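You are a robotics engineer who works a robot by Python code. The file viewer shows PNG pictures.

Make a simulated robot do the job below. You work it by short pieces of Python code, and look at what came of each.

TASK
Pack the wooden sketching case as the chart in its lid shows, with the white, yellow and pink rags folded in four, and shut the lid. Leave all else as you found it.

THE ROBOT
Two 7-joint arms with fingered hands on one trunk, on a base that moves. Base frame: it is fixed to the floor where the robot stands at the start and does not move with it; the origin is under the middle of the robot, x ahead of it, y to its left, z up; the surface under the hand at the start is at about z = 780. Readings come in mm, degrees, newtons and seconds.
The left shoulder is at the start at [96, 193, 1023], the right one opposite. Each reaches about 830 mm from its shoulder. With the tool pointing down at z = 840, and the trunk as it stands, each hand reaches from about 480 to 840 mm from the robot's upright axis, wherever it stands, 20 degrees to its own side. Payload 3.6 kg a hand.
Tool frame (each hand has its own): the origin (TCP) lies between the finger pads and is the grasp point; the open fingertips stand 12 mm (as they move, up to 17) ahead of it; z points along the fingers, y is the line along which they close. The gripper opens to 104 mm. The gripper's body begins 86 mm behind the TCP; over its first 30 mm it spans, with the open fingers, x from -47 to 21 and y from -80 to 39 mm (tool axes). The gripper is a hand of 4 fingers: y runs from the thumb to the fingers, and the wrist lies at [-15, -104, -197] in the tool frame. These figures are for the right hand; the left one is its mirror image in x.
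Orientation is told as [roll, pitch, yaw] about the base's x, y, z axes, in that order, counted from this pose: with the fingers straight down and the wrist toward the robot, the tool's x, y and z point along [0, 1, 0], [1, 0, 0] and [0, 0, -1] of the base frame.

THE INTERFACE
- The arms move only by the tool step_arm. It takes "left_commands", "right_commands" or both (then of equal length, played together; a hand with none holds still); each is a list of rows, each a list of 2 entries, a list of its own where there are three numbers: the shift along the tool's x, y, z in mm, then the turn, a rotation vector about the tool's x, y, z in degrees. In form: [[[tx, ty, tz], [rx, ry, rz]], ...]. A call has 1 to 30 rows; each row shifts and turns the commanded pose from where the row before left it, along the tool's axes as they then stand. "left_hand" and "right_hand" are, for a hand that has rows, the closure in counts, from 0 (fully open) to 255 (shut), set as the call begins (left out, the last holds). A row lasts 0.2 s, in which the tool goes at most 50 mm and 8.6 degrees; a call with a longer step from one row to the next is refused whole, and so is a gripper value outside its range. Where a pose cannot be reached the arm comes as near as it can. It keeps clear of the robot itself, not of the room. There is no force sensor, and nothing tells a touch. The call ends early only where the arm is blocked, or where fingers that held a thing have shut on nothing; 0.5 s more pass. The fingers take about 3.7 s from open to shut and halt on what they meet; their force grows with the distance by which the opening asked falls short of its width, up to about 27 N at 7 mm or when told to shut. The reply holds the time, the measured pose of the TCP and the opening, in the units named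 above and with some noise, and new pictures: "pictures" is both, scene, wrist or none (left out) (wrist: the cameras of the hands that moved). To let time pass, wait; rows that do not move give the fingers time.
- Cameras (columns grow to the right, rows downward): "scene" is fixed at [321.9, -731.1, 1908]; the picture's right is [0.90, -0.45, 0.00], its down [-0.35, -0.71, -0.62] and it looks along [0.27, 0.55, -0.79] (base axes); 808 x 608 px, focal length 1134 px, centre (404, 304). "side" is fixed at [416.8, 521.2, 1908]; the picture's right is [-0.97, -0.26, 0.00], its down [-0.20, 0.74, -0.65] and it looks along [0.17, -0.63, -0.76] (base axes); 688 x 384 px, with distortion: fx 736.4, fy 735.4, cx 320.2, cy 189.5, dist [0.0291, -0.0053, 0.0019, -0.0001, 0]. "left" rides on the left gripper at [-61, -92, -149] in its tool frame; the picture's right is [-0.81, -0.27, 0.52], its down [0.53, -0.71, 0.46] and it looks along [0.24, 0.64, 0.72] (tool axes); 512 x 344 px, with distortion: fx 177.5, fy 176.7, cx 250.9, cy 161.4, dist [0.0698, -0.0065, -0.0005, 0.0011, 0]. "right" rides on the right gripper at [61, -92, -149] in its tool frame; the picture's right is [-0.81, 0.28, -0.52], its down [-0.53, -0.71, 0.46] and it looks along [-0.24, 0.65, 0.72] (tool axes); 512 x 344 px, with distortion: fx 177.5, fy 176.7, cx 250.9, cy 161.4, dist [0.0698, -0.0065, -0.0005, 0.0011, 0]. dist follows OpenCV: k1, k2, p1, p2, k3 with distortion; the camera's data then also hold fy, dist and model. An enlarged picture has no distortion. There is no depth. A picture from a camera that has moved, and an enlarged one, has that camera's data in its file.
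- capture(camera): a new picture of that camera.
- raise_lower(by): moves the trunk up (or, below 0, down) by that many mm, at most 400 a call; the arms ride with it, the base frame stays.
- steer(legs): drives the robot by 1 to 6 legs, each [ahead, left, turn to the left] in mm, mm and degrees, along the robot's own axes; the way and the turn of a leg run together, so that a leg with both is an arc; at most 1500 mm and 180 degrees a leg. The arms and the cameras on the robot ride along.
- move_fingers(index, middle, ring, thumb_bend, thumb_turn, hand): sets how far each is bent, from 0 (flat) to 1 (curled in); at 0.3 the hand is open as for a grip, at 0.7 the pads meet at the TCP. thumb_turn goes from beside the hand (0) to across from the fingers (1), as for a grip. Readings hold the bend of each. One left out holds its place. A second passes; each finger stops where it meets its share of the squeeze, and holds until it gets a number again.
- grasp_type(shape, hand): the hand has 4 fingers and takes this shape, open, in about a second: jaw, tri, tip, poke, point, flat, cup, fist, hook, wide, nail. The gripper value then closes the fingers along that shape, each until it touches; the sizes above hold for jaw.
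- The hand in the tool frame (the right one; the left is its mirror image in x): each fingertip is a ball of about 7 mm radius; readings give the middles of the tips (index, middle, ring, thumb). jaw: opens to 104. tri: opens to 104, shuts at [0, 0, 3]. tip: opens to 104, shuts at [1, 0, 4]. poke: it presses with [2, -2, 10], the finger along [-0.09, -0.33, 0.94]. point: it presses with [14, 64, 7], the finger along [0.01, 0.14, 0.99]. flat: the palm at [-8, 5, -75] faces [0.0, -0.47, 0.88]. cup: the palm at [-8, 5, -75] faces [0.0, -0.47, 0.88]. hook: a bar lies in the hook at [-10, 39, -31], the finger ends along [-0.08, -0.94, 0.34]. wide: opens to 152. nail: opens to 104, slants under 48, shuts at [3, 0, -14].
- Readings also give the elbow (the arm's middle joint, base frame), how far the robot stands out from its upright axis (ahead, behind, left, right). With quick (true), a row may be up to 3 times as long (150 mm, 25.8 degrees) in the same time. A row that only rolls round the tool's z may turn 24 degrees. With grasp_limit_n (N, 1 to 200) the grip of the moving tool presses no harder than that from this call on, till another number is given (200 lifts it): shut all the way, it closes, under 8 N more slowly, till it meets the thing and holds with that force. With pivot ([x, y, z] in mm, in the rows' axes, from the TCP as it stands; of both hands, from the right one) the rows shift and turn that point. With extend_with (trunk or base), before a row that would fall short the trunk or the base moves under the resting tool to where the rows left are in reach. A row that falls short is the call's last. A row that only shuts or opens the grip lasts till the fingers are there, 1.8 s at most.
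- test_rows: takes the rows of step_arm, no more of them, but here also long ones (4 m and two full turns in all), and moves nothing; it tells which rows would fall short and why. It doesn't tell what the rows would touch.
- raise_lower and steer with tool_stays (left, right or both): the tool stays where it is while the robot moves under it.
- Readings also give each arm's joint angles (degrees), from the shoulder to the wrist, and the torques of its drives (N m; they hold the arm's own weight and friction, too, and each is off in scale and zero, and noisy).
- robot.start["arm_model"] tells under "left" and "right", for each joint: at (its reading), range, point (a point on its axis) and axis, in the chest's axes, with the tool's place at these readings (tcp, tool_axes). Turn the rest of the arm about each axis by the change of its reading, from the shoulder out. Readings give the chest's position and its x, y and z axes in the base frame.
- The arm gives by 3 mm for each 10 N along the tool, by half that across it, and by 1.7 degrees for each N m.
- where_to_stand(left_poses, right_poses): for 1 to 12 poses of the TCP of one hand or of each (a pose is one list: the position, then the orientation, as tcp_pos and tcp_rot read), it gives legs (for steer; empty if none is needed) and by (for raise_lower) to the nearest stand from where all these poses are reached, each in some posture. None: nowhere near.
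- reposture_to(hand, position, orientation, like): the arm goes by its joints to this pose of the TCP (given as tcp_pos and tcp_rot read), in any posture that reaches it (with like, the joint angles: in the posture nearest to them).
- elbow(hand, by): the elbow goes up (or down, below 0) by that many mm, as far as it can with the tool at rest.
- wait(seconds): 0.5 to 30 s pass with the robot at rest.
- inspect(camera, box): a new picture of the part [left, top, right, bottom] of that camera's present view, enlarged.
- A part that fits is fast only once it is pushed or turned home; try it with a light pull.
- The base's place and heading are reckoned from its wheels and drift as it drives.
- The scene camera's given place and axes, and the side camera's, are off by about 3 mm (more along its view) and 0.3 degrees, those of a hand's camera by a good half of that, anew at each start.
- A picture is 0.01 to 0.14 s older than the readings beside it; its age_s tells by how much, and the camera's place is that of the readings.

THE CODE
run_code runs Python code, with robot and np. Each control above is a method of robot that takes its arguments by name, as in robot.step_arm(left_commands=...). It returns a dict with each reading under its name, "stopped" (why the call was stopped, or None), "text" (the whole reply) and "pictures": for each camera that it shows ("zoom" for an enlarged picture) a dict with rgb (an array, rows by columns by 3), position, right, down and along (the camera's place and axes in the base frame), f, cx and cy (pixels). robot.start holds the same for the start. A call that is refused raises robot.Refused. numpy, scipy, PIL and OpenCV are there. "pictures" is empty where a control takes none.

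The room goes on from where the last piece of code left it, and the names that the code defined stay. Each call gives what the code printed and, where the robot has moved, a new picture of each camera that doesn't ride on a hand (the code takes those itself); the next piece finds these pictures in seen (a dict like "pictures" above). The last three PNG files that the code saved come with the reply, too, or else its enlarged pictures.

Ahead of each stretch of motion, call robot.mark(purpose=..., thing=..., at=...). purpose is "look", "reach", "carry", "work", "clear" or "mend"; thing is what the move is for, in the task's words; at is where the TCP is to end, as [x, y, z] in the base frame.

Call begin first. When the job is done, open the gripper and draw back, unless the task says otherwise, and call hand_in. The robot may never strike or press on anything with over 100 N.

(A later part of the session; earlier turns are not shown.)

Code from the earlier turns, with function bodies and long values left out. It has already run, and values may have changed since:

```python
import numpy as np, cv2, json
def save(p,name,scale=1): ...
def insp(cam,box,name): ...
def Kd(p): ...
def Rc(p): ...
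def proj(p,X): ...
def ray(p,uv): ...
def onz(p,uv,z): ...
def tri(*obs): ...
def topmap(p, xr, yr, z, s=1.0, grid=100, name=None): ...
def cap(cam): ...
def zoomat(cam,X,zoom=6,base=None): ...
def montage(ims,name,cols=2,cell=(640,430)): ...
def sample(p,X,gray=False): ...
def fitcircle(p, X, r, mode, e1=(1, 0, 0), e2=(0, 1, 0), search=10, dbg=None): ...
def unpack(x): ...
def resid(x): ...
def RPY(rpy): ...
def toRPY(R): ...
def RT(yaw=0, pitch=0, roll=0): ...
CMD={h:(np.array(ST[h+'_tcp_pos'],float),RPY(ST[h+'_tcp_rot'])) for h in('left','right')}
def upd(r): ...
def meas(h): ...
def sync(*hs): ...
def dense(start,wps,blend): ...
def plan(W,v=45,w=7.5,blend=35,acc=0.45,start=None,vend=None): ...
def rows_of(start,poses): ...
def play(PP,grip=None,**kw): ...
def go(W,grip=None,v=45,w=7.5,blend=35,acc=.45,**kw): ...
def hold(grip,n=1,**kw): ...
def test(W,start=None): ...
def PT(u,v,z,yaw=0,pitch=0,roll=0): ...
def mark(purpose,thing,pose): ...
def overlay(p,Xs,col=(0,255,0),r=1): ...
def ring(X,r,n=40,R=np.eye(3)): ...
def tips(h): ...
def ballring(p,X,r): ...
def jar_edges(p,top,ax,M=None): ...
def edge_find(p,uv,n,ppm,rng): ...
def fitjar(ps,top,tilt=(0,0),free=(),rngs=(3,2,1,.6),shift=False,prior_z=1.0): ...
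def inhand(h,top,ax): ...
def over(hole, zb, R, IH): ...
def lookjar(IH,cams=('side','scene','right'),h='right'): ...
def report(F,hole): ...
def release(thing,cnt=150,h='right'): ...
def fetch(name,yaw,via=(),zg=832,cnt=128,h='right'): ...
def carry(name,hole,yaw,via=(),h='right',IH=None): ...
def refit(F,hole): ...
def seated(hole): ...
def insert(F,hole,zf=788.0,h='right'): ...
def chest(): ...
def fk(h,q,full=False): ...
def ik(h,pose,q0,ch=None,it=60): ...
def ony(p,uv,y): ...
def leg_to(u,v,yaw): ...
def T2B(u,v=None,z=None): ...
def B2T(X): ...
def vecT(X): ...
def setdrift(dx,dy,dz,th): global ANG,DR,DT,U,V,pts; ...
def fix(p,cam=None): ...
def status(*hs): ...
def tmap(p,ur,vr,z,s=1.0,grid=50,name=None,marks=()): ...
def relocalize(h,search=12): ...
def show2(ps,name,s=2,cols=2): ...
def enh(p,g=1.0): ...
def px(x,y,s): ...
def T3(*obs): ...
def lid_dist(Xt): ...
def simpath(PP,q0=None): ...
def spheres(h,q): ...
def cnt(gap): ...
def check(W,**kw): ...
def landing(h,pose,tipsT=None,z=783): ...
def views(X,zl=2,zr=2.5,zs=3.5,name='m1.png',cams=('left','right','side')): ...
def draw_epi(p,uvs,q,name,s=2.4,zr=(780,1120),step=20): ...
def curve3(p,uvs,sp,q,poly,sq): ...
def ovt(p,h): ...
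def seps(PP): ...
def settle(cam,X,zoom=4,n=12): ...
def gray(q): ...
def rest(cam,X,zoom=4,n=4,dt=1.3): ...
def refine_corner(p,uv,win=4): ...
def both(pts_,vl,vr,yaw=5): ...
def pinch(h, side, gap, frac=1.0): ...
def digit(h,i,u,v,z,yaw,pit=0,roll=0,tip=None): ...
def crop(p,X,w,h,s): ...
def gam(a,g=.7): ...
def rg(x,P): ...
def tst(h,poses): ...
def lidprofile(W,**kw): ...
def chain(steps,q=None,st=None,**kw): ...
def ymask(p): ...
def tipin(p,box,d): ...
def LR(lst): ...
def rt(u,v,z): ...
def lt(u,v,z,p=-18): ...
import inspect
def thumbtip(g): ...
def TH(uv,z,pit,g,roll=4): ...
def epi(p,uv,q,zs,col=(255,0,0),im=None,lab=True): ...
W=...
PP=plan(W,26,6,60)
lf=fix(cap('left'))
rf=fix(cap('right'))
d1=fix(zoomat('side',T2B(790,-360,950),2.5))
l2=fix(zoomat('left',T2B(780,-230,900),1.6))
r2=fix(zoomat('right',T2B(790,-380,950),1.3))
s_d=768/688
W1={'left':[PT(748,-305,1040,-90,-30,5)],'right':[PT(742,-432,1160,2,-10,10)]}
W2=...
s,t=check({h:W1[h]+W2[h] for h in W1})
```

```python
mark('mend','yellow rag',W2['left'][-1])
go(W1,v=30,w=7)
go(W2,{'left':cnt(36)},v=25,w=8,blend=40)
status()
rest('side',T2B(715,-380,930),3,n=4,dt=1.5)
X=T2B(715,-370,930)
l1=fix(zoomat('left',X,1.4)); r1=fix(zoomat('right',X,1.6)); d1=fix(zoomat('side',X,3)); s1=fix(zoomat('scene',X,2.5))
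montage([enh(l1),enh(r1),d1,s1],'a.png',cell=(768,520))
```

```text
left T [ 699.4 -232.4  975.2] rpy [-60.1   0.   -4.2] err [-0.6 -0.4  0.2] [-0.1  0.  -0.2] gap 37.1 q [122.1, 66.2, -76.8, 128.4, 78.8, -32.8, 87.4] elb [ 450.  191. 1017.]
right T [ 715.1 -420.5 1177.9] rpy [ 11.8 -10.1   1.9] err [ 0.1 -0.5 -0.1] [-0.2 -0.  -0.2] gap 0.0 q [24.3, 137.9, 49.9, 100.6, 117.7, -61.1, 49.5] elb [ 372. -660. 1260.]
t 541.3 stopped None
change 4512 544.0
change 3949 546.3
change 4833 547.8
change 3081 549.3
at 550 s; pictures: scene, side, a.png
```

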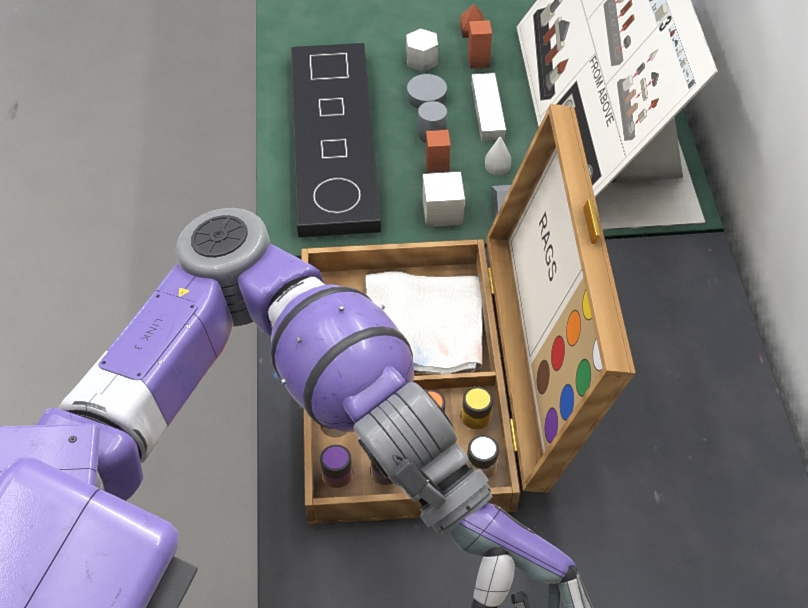

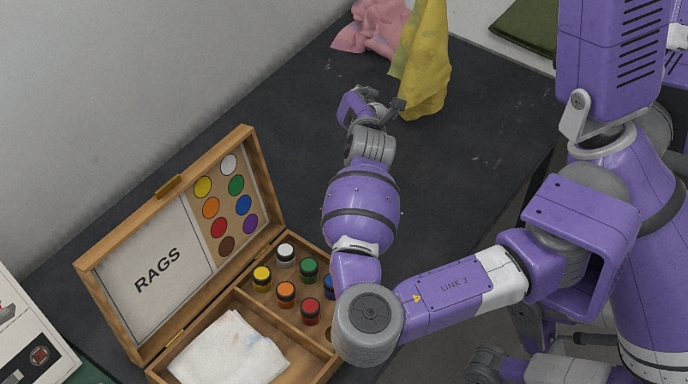

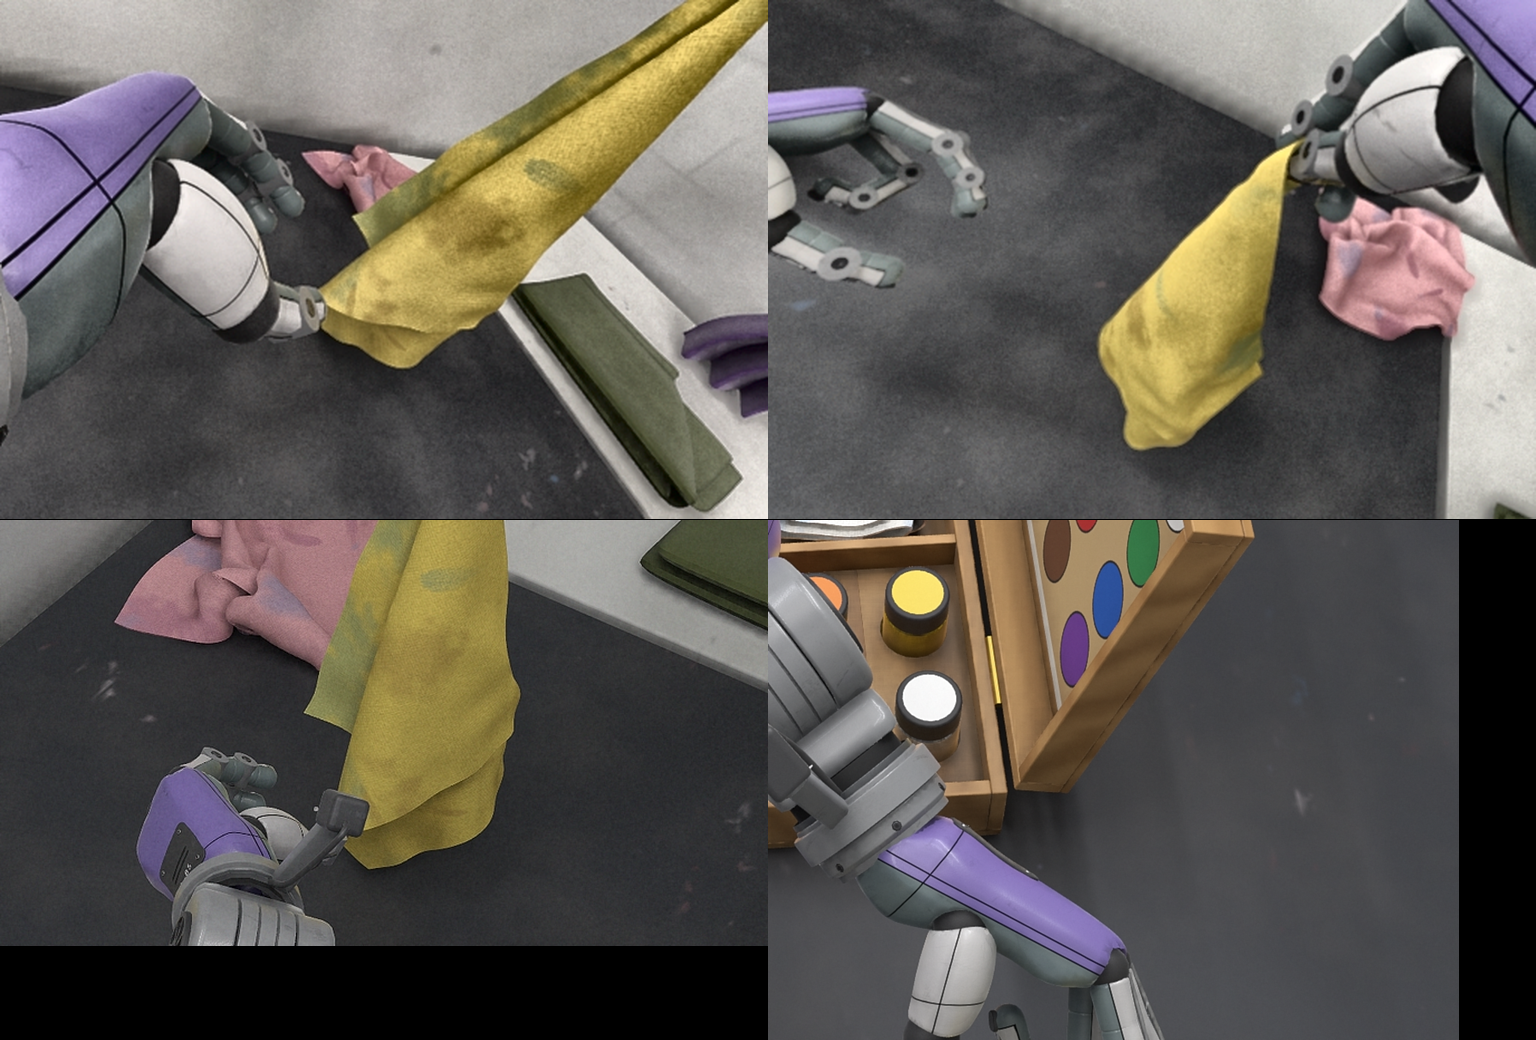

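```python
Ac=T3((l1,px(353,217,1.5)),(d1,px(303,193,s_d)))
T3((l1,px(370,246,1.5)),(d1,px(350,214,s_d)))
rest('side',Ac,5,n=3,dt=1.5)
l2=fix(zoomat('left',Ac,3)); d2=fix(zoomat('side',Ac,4.5)); r2=fix(zoomat('right',Ac,2.5)); l3=fix(zoomat('left',Ac+np.array([0,0,100.]),1.5))
montage([enh(l2),enh(d2),enh(r2),enh(l3)],'a.png',cell=(768,520))
print(proj(r2,Ac)*1.5)
```

```text
[ 782.  -377.1  906.1] [0.4, 0.4]
[ 747.5 -374.8  908.7] [0.6, 0.6]
change 3611 551.1
change 3345 552.6
change 2434 554.1
[371.22209166 266.33398397]
at 554 s; pictures: scene, side, a.png
```

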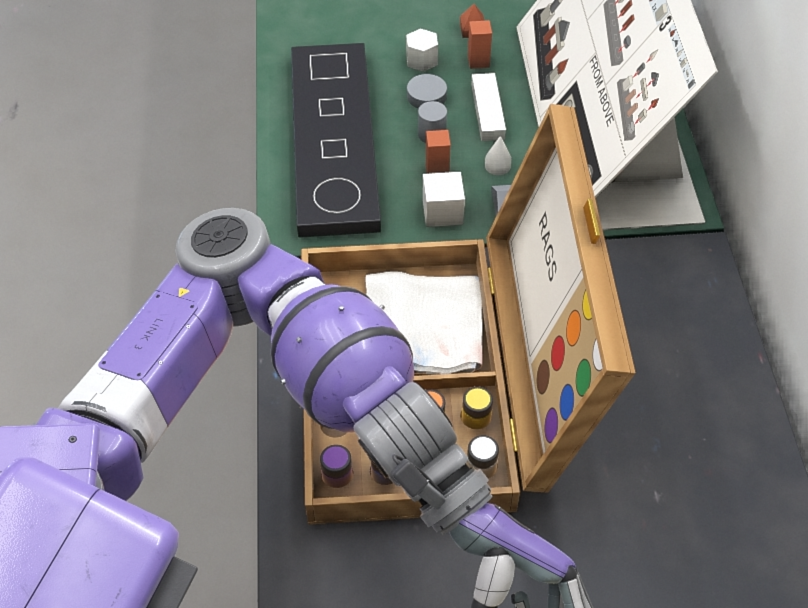

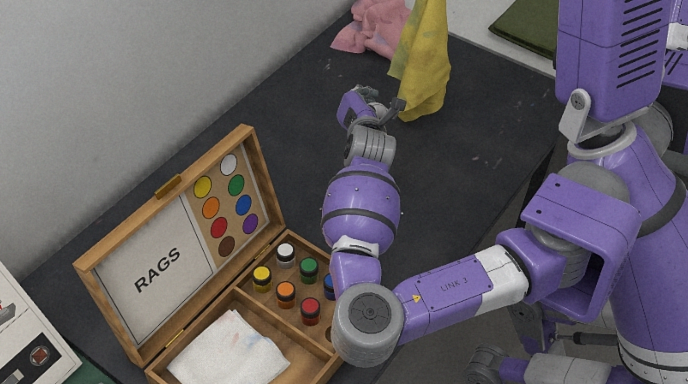

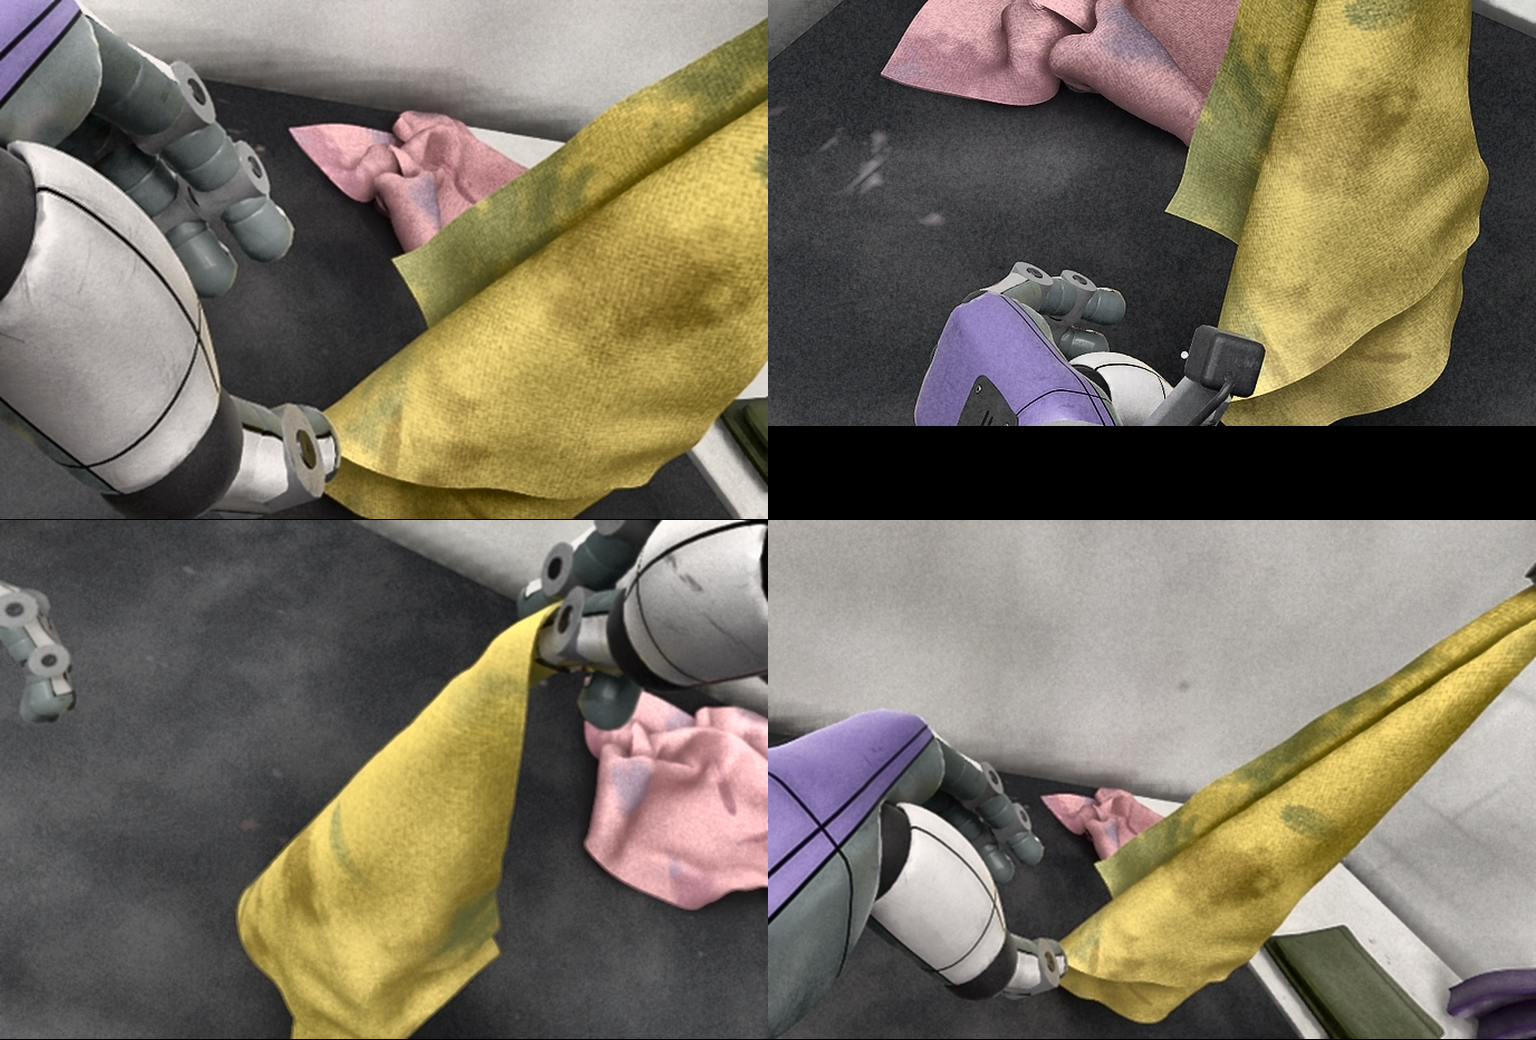

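```python
Ac=T3((l2,px(392,260,1.5)),(d2,px(397,211,s_d)))
def linedir(p,a,b,sp,q,c,d_,sq):
    n1=np.cross(ray(p,px(*a,sp))[1],ray(p,px(*b,sp))[1]); n2=np.cross(ray(q,px(*c,sq))[1],ray(q,px(*d_,sq))[1])
    n1/=np.linalg.norm(n1);n2/=np.linalg.norm(n2);w_=np.cross(n1,n2);c_=np.linalg.norm(w_);w_/=c_
    if w_@(ray(p,px(*b,sp))[1]-ray(p,px(*a,sp))[1])<0: w_=-w_
    print(vecT(w_).round(2),'cond',round(c_,2));return w_
hb=linedir(l2,(392,260),(428,328),1.5,d2,(397,211),(470,243),s_d)
hu=linedir(l2,(392,260),(520,180),1.5,d2,(397,211),(440,100),s_d)
nn=np.cross(hb,hu);print(vecT(nn/np.linalg.norm(nn)).round(2), 'angle',np.degrees(np.arccos(hb@hu)))
print(B2T(l2['position']),B2T(d2['position']))
```

```text
[ 781.6 -375.4  906.9] [0.2, 0.2]
[-0.83 -0.42 -0.37] cond 0.1
[-0.07 -0.4   0.91] cond 0.09
[-0.53  0.79  0.31] angle 96.5494087718608
[ 615.41283143 -125.91125586 1102.32255454] [ 195.15615475  638.34407702 1906.8082787 ]
at 554 s; pictures: none, as the robot has not moved
```

```python
G=PT(736,-357,915,-18,0,-60)
pre=(G[0]-G[1][:,2]*85,G[1]); print(B2T(pre[0]))
W={'left':[pre],'right':[PT(715,-420,1178,42,-10,12)]}
s,t=check(W); check({'left':[pre,G],'right':W['right']*2})
if 'short' not in t:
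    mark('reach','yellow rag',G)
    go(W,v=20,w=4.5,acc=.12)
    status()
    Ac=T2B(740,-344,907)
    rest('side',Ac,5,n=3,dt=2)
    l2=fix(zoomat('left',Ac,2.5)); d2=fix(zoomat('side',Ac,4.5)); r2=fix(zoomat('right',Ac,2.5)); l3=fix(zoomat('left',Ac+np.array([0,0,100.]),1.5))
    montage([enh(l2),enh(d2),enh(r2),enh(l3)],'a.png',cell=(768,520))
```

```text
[ 758.74740822 -286.9906762   957.5       ]
{'ik': 0, 'lid': 67, 'arms': 241, 'wall': 242, 'q': {'left': array([118.,  48., -75., 104., 106., -35.,  50.]), 'right': array([  5., 132.,  67.,  84., 140., -69.,  -2.])}, 'elb': {'left': array([527., 130., 996.]), 'right': array([ 432., -683., 1210.])}} every row is in reach
{'ik': 0, 'lid': 72, 'arms': 214, 'wall': 251, 'q': {'left': array([119.,  40., -84., 108.,  85., -26.,  70.]), 'right': array([  5., 132.,  67.,  84., 140., -69.,  -2.])}, 'elb': {'left': array([552.,  98., 990.]), 'right': array([ 432., -683., 1210.])}} every row is in reach
left T [ 758.1 -287.7  957.6] rpy [-59.9  -0.2 -18.1] err [-0.7 -0.8  0.1] [-0.  -0.2 -0.1] gap 37.1 q [118.3, 47.8, -75.0, 104.0, 105.9, -35.4, 49.6] elb [527. 130. 996.]
right T [ 714.7 -420.7 1177.7] rpy [ 11.6 -10.   41.8] err [-0.3 -0.7 -0.3] [-0.4 -0.1 -0.3] gap 0.0 q [4.9, 131.8, 66.3, 84.3, 139.8, -68.8, -2.1] elb [ 431. -683. 1210.]
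t 557.9 stopped None
change 1559 560.6
change 18821 562.6
change 15411 564.6
at 565 s; pictures: scene, side, a.png
```

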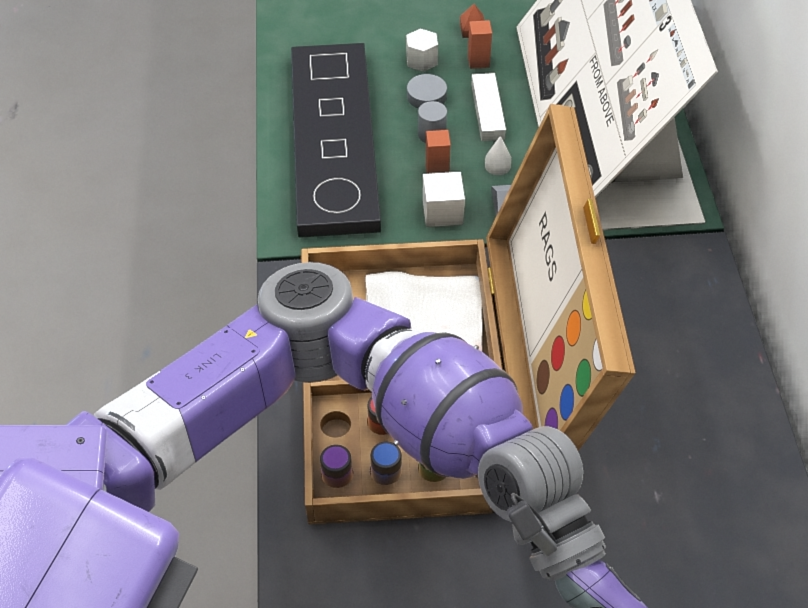

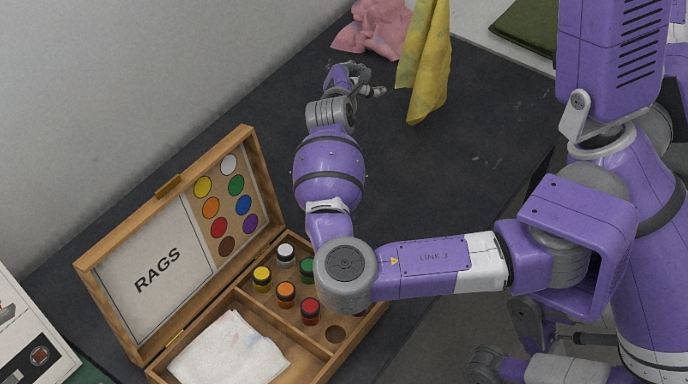

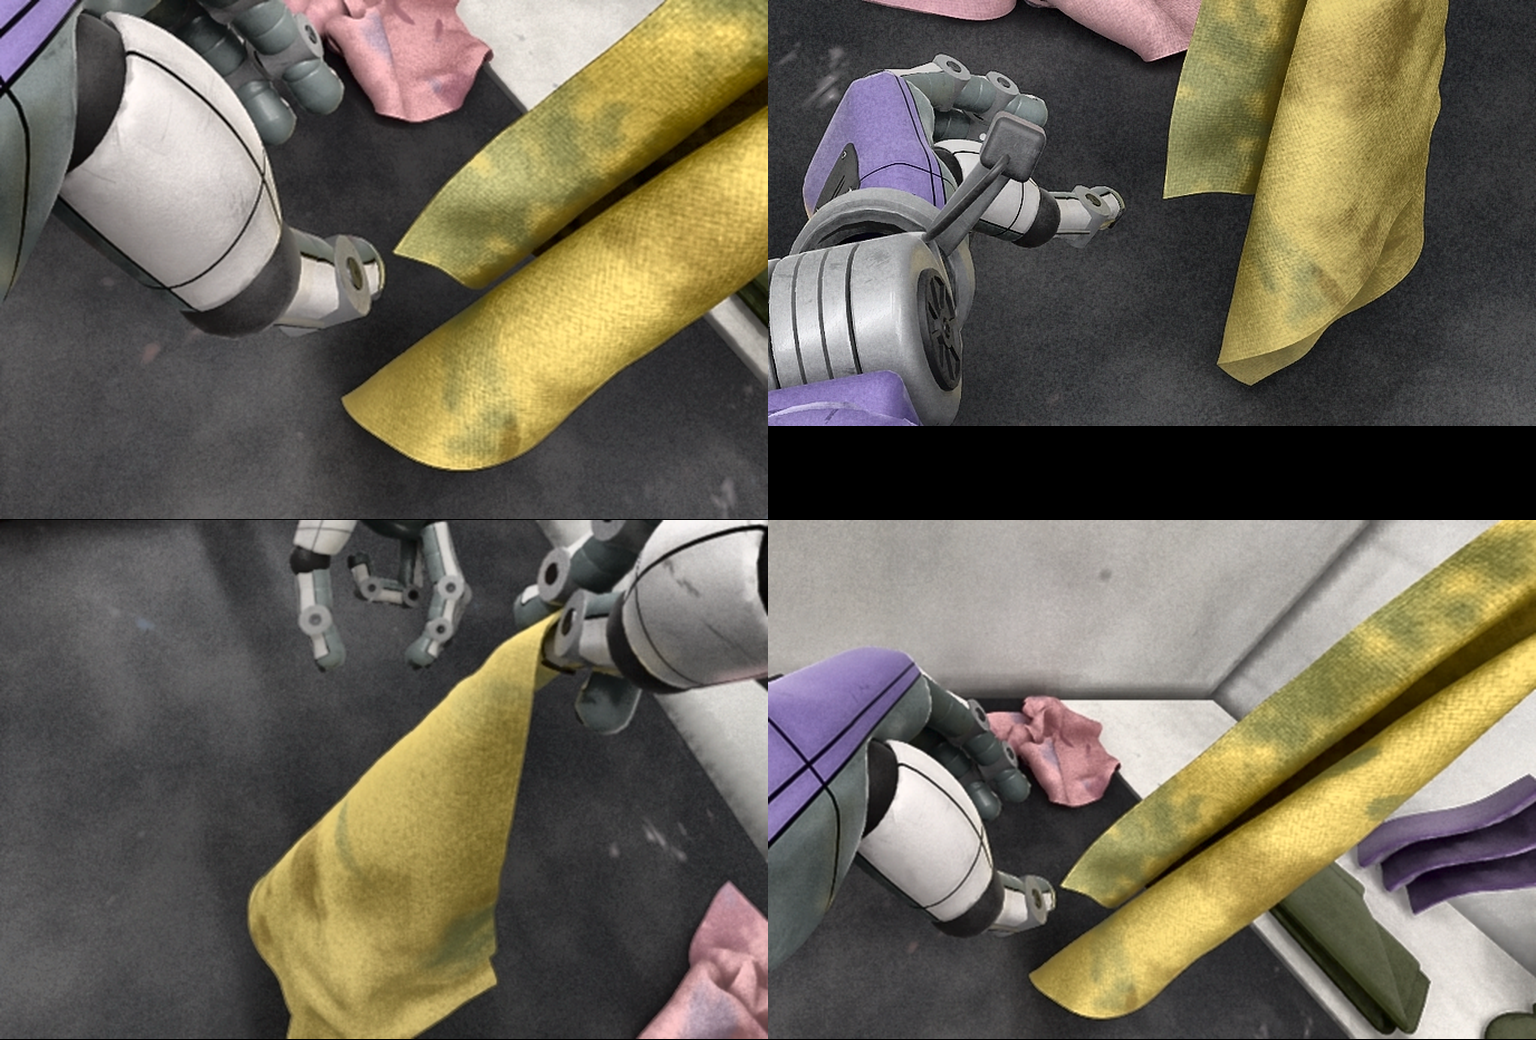

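```python
Ac=T3((l2,px(394,253,1.5)),(d2,px(396,198,s_d)))
hb=linedir(l2,(394,253),(462,287),1.5,d2,(396,198),(470,192),s_d)
hu=linedir(l2,(394,253),(440,187),1.5,d2,(396,198),(406,130),s_d)
nn=np.cross(hb,hu);print(vecT(nn/np.linalg.norm(nn)).round(2), 'angle',np.degrees(np.arccos(hb@hu)))
T3((l2,px(342,399,1.5)),(d2,px(450,364,s_d)))
rest('side',Ac,5,n=2,dt=2)
l2=fix(zoomat('left',Ac,3)); d2=fix(zoomat('side',Ac,5.5))
montage([enh(l2),enh(d2)],'a.png',cell=(768,520))
print(proj(l2,Ac)*1.5,proj(d2,Ac)*s_d)
```

```text
[ 743.3 -348.1  907.5] [0.1, 0.1]
[-0.83 -0.54  0.17] cond 0.08
[ 0.33 -0.68  0.65] cond 0.21
[-0.24  0.61  0.76] angle 78.39007834777404
[ 718.4 -364.   816.6] [0.3, 0.3]
change 7326 566.6
change 18992 568.6
[391.75663085 262.39944475] [398.07657026 210.5038785 ]
at 569 s; pictures: scene, side, a.png
```

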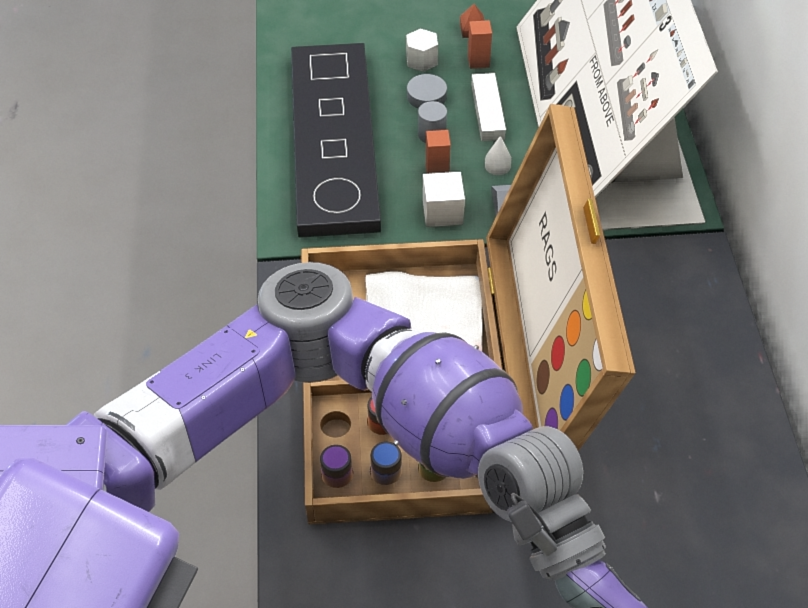

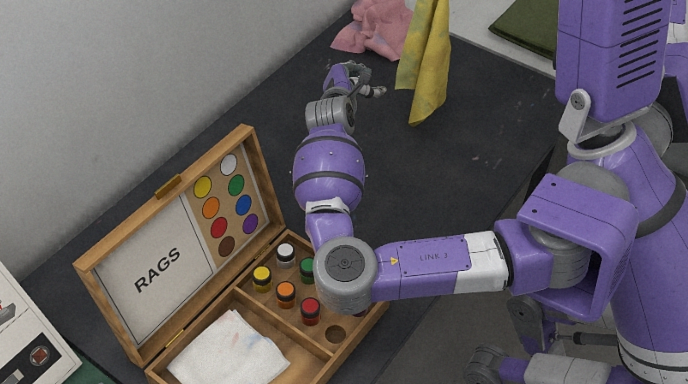

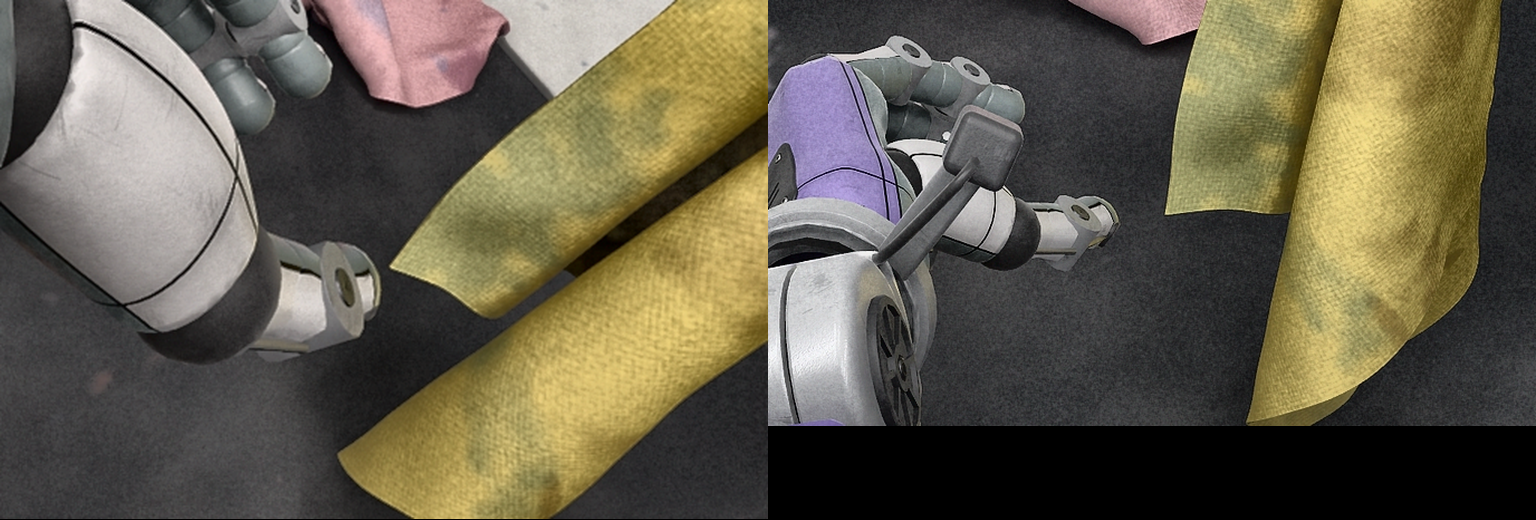

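```python
Ac=T3((l2,px(390,268,1.5)),(d2,px(399,214,s_d)))
hu=CMD['right'][0]-Ac; hu/=np.linalg.norm(hu)
for p_,a_,b_,s_ in ((l2,(390,268),(445,293),1.5),(d2,(399,214),(480,211),s_d)):
    n1=np.cross(ray(p_,px(*a_,s_))[1],ray(p_,px(*b_,s_))[1]); w_=np.cross(n1,hu); w_/=np.linalg.norm(w_); print(vecT(w_).round(2))
```

```text
[ 742.4 -347.1  906.9] [0.3, 0.3]
[0.49 0.83 0.27]
[0.51 0.82 0.27]
at 569 s; pictures: none, as the robot has not moved
```

```python
G=PT(734,-361.5,917.5,-28,0,-60)
pre=(G[0]-G[1][:,2]*42,G[1])
go({'left':[pre,G]},{'left':cnt(30)},v=22,w=5,blend=20)
status('left')
l5=fix(zoomat('left',G[0],2.6)); d5=fix(zoomat('side',G[0],5))
montage([enh(l5),enh(d5)],'a.png',cell=(768,520))
```

```text
left T [ 733.4 -361.8  917.4] rpy [-59.9  -0.1 -28.1] err [-0.6 -0.3 -0.1] [-0.  -0.1 -0.1] gap 29.6 q [114.4, 36.5, -76.8, 99.4, 107.7, -34.6, 41.6] elb [561.  81. 971.]
t 570.3 stopped None
at 570 s; pictures: scene, side, a.png
```

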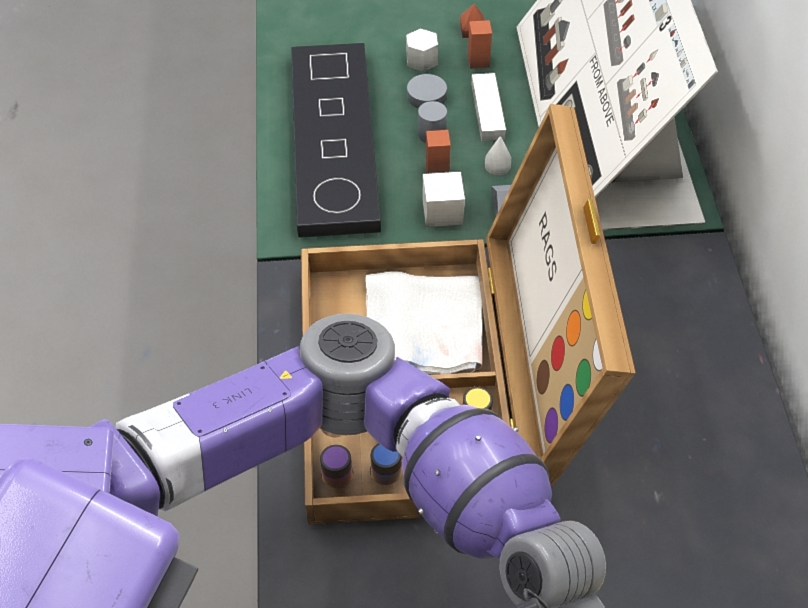

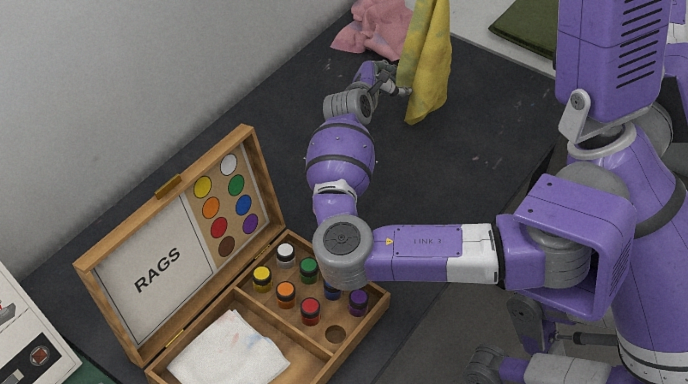

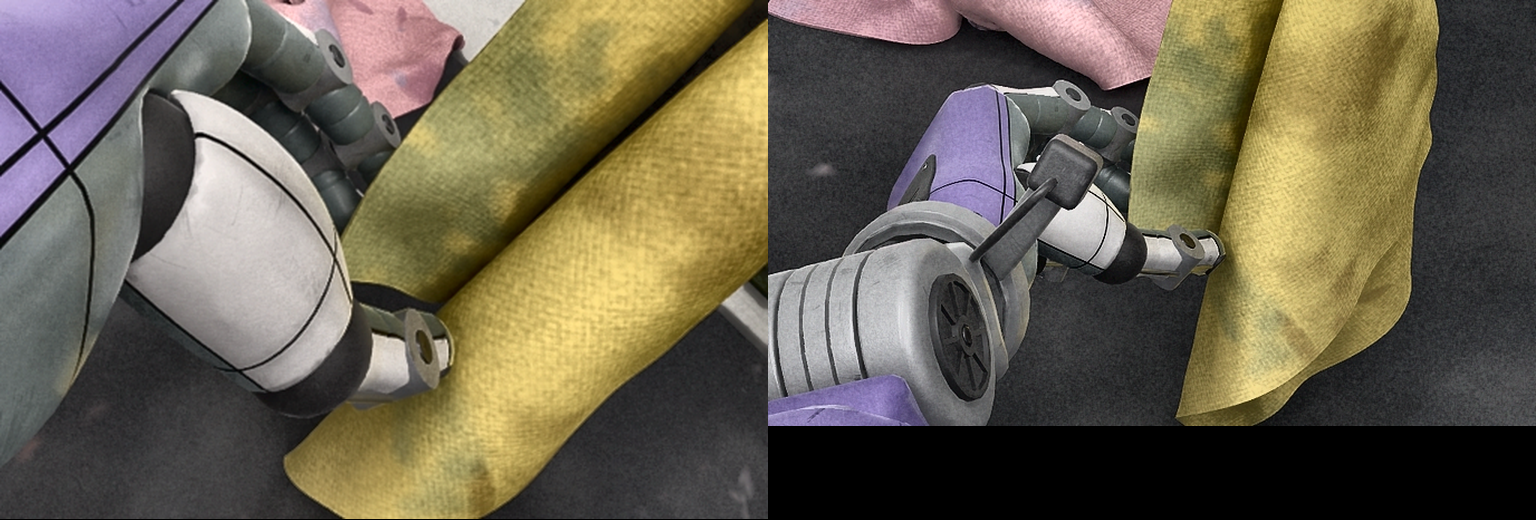

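```python
hold({'left':255},1,grasp_limit_n=200)
status('left')
vl,vr=-196,-458
def BB(lst,yaw=3): return {'left':[PT(u,vl,z,-yaw,pit,-rl) for u,z,pit,rl in lst],'right':[PT(u,vr,z,yaw,pit,rl) for u,z,pit,rl in lst]}
SP={'left':[PT(770,-255,985,-16,-6,-38),PT(820,vl,1100,-3,-15,-8)],'right':[PT(760,-440,1150,22,-12,10),PT(820,vr,1100,3,-15,8)]}
for du in (20,35):
    LAY=BB([(885+du,1080,-20,5),(850+du,1038,-18,3),(790+du,1016,-12,0),(715+du,973,-5,0),(660+du,918,0,0)])
    FO=BB([(720+du,905,5,0),(780+du,850,10,0),(803+du,801,12,0)])
    print(du); chain([('spread',SP),('lay',LAY),('fold',FO)])
    check({h:SP[h]+LAY[h]+FO[h] for h in SP})
```

```text
left T [ 733.5 -361.5  917.8] rpy [-59.8  -0.2 -28.1] err [-0.5 -0.   0.3] [-0.  -0.3 -0.1] gap 0.0 q [114.4, 36.6, -76.7, 99.4, 107.7, -34.6, 41.6] elb [561.  81. 972.]
t 571.8 stopped None
20
spread {'ik': 0, 'lid': 65, 'arms': 152, 'wall': 209, 'q': {'left': array([157.,  37., -87.,  96.,  76., -74.,  61.]), 'right': array([ 12., 139.,  42.,  97., 105., -44.,  46.])}, 'elb': {'left': array([ 527.,   83., 1158.]), 'right': array([ 425., -659., 1237.])}}
lay {'ik': 0, 'lid': 138, 'arms': 106, 'wall': 140, 'q': {'left': array([150.,  43., -95., 130.,  73., -84.,  85.]), 'right': array([ 17., 135.,  28., 133.,  83., -46.,  76.])}, 'elb': {'left': array([ 527.,  110., 1117.]), 'right': array([ 403., -680., 1230.])}}
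fold {'ik': 0, 'lid': 69, 'arms': 102, 'wall': 182, 'q': {'left': array([ 134.,   29., -101.,   88.,   75.,  -69.,   60.]), 'right': array([-25., 145.,  45.,  91.,  94., -46.,  50.])}, 'elb': {'left': array([ 583.,   46., 1050.]), 'right': array([ 546., -630., 1131.])}}
{'ik': 0, 'lid': 66, 'arms': 102, 'wall': 139, 'q': {'left': array([ 134.,   29., -101.,   88.,   75.,  -69.,   60.]), 'right': array([-25., 145.,  45.,  91.,  94., -46.,  51.])}, 'elb': {'left': array([ 583.,   46., 1051.]), 'right': array([ 546., -630., 1131.])}} every row is in reach
35
spread {'ik': 0, 'lid': 65, 'arms': 152, 'wall': 209, 'q': {'left': array([157.,  37., -87.,  96.,  76., -74.,  61.]), 'right': array([ 12., 139.,  42.,  97., 105., -44.,  46.])}, 'elb': {'left': array([ 527.,   83., 1158.]), 'right': array([ 425., -659., 1237.])}}
lay {'ik': 0, 'lid': 130, 'arms': 106, 'wall': 135, 'q': {'left': array([149.,  43., -95., 127.,  72., -83.,  83.]), 'right': array([ 13., 134.,  31., 130.,  83., -47.,  74.])}, 'elb': {'left': array([ 530.,  107., 1115.]), 'right': array([ 414., -681., 1222.])}}
fold {'ik': 0, 'lid': 64, 'arms': 102, 'wall': 167, 'q': {'left': array([ 133.,   28., -101.,   83.,   75.,  -68.,   57.]), 'right': array([-29., 145.,  50.,  86.,  94., -48.,  47.])}, 'elb': {'left': array([ 587.,   38., 1047.]), 'right': array([ 553., -628., 1117.])}}
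{'ik': 0, 'lid': 64, 'arms': 103, 'wall': 126, 'q': {'left': array([ 133.,   28., -101.,   83.,   76.,  -68.,   57.]), 'right': array([-29., 145.,  49.,  86.,  94., -48.,  47.])}, 'elb': {'left': array([ 587.,   37., 1049.]), 'right': array([ 553., -628., 1117.])}} every row is in reach
at 573 s; pictures: scene, side
```

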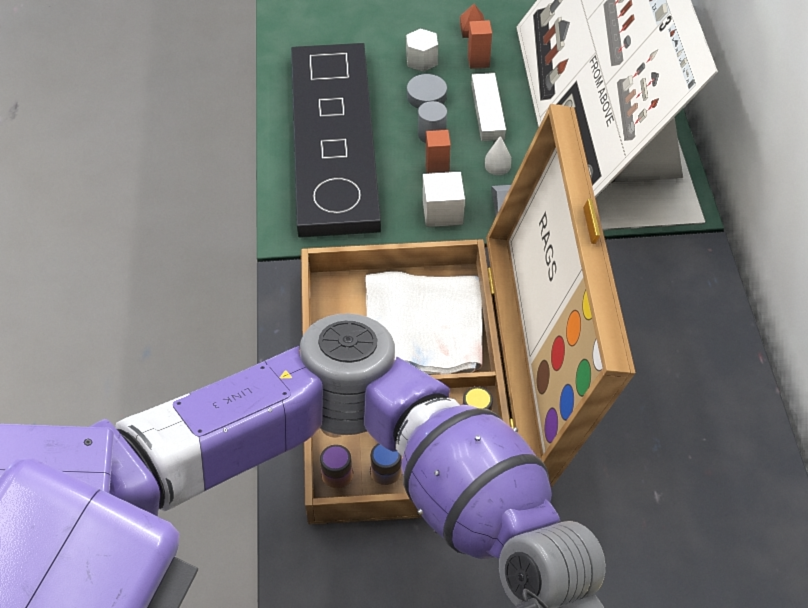

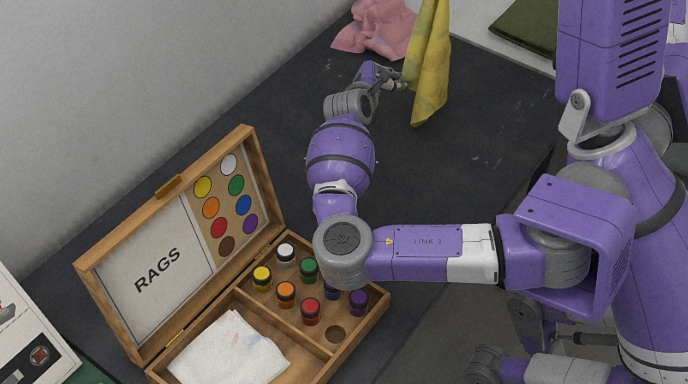

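```python
du=20
LAY=BB([(885+du,1080,-20,5),(850+du,1038,-18,3),(790+du,1016,-12,0),(715+du,973,-5,0),(660+du,918,0,0)])
FO=BB([(720+du,905,5,0),(780+du,850,10,0),(803+du,801,12,0)])
q_,st_=chain([('spread',SP),('lay',LAY),('fold',FO)])
def TW(lst,ul=722,ur=826,yl=-90,yr=90): return {'left':[PT(ul,v,z,yl,pl) for v,z,pl,pr in lst],'right':[PT(ur,v,z,yr,pr) for v,z,pl,pr in lst]}
for yl,yr in ((-90,90),(-80,80)):
    RE={'left':[PT(800,-190,850,-30,5),PT(730,-210,835,-80,0),PT(722,-214,790,yl,0)],'right':[PT(845,-440,850,25,5),PT(835,-270,840,80,0),PT(826,-214,790,yr,0)]}
    F2=TW([(-250,850,0,0),(-330,870,0,-10),(-400,840,5,-20),(-414,800,5,-25)],yl=yl,yr=yr)
    S2=TW([(-490,800,5,-10)],yl=yl,yr=yr)
    chain([('regrip',RE),('fold2',F2),('stroke',S2)],q=q_,st=st_)
print([ (j['range']) for j in robot.start['arm_model']['left']['joints']] if 'joints' in robot.start['arm_model']['left'] else robot.start['arm_model']['left'])
```

```text
spread {'ik': 0, 'lid': 65, 'arms': 152, 'wall': 209, 'q': {'left': array([157.,  37., -87.,  96.,  76., -74.,  61.]), 'right': array([ 12., 139.,  42.,  97., 105., -44.,  46.])}, 'elb': {'left': array([ 527.,   83., 1158.]), 'right': array([ 425., -659., 1237.])}}
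lay {'ik': 0, 'lid': 138, 'arms': 106, 'wall': 140, 'q': {'left': array([150.,  43., -95., 130.,  73., -84.,  85.]), 'right': array([ 17., 135.,  28., 133.,  83., -46.,  76.])}, 'elb': {'left': array([ 527.,  110., 1117.]), 'right': array([ 403., -680., 1230.])}}
fold {'ik': 0, 'lid': 69, 'arms': 102, 'wall': 182, 'q': {'left': array([ 134.,   29., -101.,   88.,   75.,  -69.,   60.]), 'right': array([-25., 145.,  45.,  91.,  94., -46.,  50.])}, 'elb': {'left': array([ 583.,   46., 1050.]), 'right': array([ 546., -630., 1131.])}}
regrip {'ik': np.float64(132.6), 'lid': 44, 'arms': 68, 'wall': 168, 'q': {'left': array([122.,  43., -89.,  97., 110., -59., -43.]), 'right': array([-52., 145.,  79.,  82., 111., -41., -37.])}, 'elb': {'left': array([ 546.,  108., 1000.]), 'right': array([ 573., -623., 1024.])}}
fold2 {'ik': np.float64(129.7), 'lid': 46, 'arms': 35, 'wall': 183, 'q': {'left': array([127.,   8., -94.,  78., 104., -57., -24.]), 'right': array([-64., 141.,  93.,  54., 148., -73., -90.])}, 'elb': {'left': array([ 612.,  -67., 1023.]), 'right': array([ 558., -640.,  975.])}}
stroke {'ik': 0, 'lid': 137, 'arms': 36, 'wall': 183, 'q': {'left': array([127.,  -6., -93.,  63., 104., -58., -25.]), 'right': array([-57., 139.,  87.,  52., 139., -78., -87.])}, 'elb': {'left': array([ 606., -145., 1020.]), 'right': array([ 554., -651., 1005.])}}
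regrip {'ik': np.float64(130.6), 'lid': 56, 'arms': 78, 'wall': 168, 'q': {'left': array([123.,  45., -91., 102., 103., -53., -29.]), 'right': array([-53., 145.,  81.,  82., 102., -41., -23.])}, 'elb': {'left': array([ 539.,  118., 1006.]), 'right': array([ 573., -623., 1020.])}}
fold2 {'ik': np.float64(125.4), 'lid': 58, 'arms': 27, 'wall': 184, 'q': {'left': array([128.,   9., -95.,  83.,  97., -53.,  -8.]), 'right': array([-64., 134.,  92.,  67., 147., -58., -82.])}, 'elb': {'left': array([ 611.,  -59., 1029.]), 'right': array([ 534., -672.,  979.])}}
stroke {'ik': 0, 'lid': 136, 'arms': 27, 'wall': 199, 'q': {'left': array([128.,  -5., -95.,  68.,  97., -54.,  -9.]), 'right': array([-56., 133.,  85.,  63., 137., -67., -77.])}, 'elb': {'left': array([ 607., -136., 1025.]), 'right': array([ 533., -677., 1010.])}}
{'at': [145.52, 41.69, -71.05, 98.51, 77.49, -98.32, 53.72], 'range': [[-66.0, 170.0], [-23.0, 147.0], [-147.0, 147.0], [2.0, 144.0], [-164.0, 164.0], [-115.0, 115.0], [-172.0, 172.0]], 'point': [[20.0, 124.6, 0.0], [20.0, 192.6, 0.0], [59.6, 254.9, 57.6], [154.5, 379.5, 212.5], [169.3, 322.2, 289.0], [174.2, 166.1, 407.2], [227.0, 166.1, 391.8]], 'axis': [[0.0, -1.0, 0.0], [-0.8244, 0.0, 0.5661], [-0.4227, -0.6651, -0.6156], [0.9019, -0.2425, -0.3573], [-0.0249, 0.7969, -0.6035], [-0.2256, -0.5926, -0.7732], [-0.9601, 0.0004, 0.2798]], 'slides': [False, False, False, False, False, False, False], 'tcp': [375.9, 151.0, 311.6], 'tool_axes': [[0.0, 1.0, -0.0012], [0.8012, 0.0007, 0.5983], [0.5983, -0.001, -0.8012]]}
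at 573 s; pictures: none, as the robot has not moved
```

```python
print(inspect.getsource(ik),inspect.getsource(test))
for dv,du in ((-45,10),(-65,10)):
    vl,vr=-196+dv,-458+dv
    SP={'left':[PT(770,-285,985,-16,-6,-38),PT(820,vl,1100,-3,-15,-8)],'right':[PT(760,-465,1150,22,-12,10),PT(820,vr,1100,3,-15,8)]}
    LAY=BB([(885+du,1080,-20,5),(850+du,1038,-18,3),(790+du,1016,-12,0),(715+du,973,-5,0),(660+du,918,0,0)])
    FO=BB([(720+du,905,5,0),(780+du,850,10,0),(803+du,801,12,0)])
    ul,ur=702+du,806+du
    RE={'left':[PT(800,-190+dv,850,-30,5),PT(ul+8,-210+dv,835,-80,0),PT(ul,-214+dv,790,-90,0)],'right':[PT(835,-440+dv,850,25,5),PT(ur+8,-270+dv,840,80,0),PT(ur,-214+dv,790,90,0)]}
    F2=TW([(-250+dv,850,0,0),(-330+dv,870,0,-10),(-400+dv,840,5,-20),(-414+dv,800,5,-25)],ul,ur)
    S2=TW([(-480+dv,800,5,-10)],ul,ur)
    print(dv); chain([('spread',SP),('lay',LAY),('fold',FO),('regrip',RE),('fold2',F2),('stroke',S2)])
    print(test({h:SP[h]+LAY[h]+FO[h]+RE[h]+F2[h]+S2[h] for h in SP})[:900])
```

```text
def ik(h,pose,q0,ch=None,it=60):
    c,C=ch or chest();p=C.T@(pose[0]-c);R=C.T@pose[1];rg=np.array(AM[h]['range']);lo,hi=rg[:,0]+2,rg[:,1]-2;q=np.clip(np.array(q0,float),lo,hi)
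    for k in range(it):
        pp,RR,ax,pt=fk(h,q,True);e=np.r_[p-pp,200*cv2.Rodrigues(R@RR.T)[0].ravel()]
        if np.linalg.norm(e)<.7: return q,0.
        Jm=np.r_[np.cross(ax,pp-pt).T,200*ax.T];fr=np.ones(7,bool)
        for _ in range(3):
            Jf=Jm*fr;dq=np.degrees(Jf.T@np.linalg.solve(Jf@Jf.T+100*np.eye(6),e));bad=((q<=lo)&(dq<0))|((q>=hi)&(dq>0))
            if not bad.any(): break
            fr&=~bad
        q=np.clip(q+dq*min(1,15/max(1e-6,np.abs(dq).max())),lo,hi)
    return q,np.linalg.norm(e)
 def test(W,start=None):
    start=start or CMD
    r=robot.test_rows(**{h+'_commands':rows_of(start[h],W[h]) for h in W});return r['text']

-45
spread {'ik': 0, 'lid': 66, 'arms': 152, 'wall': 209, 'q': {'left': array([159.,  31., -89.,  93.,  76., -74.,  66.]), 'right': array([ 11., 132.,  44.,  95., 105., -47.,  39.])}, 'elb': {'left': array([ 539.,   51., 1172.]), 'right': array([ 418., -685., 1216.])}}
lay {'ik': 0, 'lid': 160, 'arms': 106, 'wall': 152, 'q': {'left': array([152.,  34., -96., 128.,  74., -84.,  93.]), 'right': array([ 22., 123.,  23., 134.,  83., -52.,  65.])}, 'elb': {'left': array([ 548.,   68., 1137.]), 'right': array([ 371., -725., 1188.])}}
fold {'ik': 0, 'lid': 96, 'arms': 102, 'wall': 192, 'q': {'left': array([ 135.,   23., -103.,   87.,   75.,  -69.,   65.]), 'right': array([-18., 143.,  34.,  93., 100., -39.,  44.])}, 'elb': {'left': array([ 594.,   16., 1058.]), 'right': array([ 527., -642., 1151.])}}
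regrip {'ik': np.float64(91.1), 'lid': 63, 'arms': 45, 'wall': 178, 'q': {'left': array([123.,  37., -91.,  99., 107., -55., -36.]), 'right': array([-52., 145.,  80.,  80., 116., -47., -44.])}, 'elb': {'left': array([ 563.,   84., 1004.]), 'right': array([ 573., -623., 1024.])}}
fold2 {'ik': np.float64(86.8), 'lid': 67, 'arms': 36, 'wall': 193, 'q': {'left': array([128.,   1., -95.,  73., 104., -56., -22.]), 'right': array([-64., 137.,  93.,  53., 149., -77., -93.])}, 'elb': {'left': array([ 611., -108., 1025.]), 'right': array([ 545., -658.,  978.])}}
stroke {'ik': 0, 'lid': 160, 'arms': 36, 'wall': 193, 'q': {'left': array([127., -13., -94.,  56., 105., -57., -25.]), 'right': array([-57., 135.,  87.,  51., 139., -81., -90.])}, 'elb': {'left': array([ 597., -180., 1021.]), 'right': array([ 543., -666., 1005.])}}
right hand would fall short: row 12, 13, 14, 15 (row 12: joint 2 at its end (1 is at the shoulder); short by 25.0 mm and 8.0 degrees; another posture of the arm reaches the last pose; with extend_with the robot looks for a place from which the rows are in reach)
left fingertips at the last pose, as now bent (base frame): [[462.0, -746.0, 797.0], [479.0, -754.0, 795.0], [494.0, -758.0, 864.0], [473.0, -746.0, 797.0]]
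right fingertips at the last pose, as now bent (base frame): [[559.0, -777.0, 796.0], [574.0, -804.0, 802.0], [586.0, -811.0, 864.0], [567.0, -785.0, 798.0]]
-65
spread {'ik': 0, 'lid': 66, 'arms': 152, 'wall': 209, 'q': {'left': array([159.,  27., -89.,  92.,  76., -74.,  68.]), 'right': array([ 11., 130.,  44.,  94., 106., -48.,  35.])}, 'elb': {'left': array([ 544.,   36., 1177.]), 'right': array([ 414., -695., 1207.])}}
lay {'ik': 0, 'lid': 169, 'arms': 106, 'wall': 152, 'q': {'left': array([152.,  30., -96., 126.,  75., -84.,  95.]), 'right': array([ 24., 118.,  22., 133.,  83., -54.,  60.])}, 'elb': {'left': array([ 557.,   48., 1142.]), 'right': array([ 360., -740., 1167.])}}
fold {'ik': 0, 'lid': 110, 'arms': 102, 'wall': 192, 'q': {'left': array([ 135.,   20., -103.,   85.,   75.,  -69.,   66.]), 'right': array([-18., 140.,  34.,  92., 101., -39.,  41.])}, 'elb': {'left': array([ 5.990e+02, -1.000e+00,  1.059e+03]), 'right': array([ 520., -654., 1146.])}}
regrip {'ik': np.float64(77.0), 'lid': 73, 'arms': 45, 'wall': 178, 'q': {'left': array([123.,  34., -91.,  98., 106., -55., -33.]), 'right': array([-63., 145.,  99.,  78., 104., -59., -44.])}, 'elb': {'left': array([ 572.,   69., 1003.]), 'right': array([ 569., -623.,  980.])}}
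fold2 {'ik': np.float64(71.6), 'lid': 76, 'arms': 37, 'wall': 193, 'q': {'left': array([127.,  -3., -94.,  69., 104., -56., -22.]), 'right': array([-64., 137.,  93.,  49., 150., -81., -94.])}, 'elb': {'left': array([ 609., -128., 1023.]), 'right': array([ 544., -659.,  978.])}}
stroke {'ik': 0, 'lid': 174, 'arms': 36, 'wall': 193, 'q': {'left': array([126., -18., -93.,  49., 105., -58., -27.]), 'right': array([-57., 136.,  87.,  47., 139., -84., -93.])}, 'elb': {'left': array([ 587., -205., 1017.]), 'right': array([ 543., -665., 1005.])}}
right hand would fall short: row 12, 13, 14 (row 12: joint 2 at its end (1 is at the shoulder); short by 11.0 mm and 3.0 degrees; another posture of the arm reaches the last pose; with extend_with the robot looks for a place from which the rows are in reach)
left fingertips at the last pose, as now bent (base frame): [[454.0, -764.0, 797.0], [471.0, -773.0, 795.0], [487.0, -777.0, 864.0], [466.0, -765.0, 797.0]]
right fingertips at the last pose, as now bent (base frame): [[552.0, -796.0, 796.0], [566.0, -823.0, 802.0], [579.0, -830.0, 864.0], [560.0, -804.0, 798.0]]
at 573 s; pictures: scene, side
```

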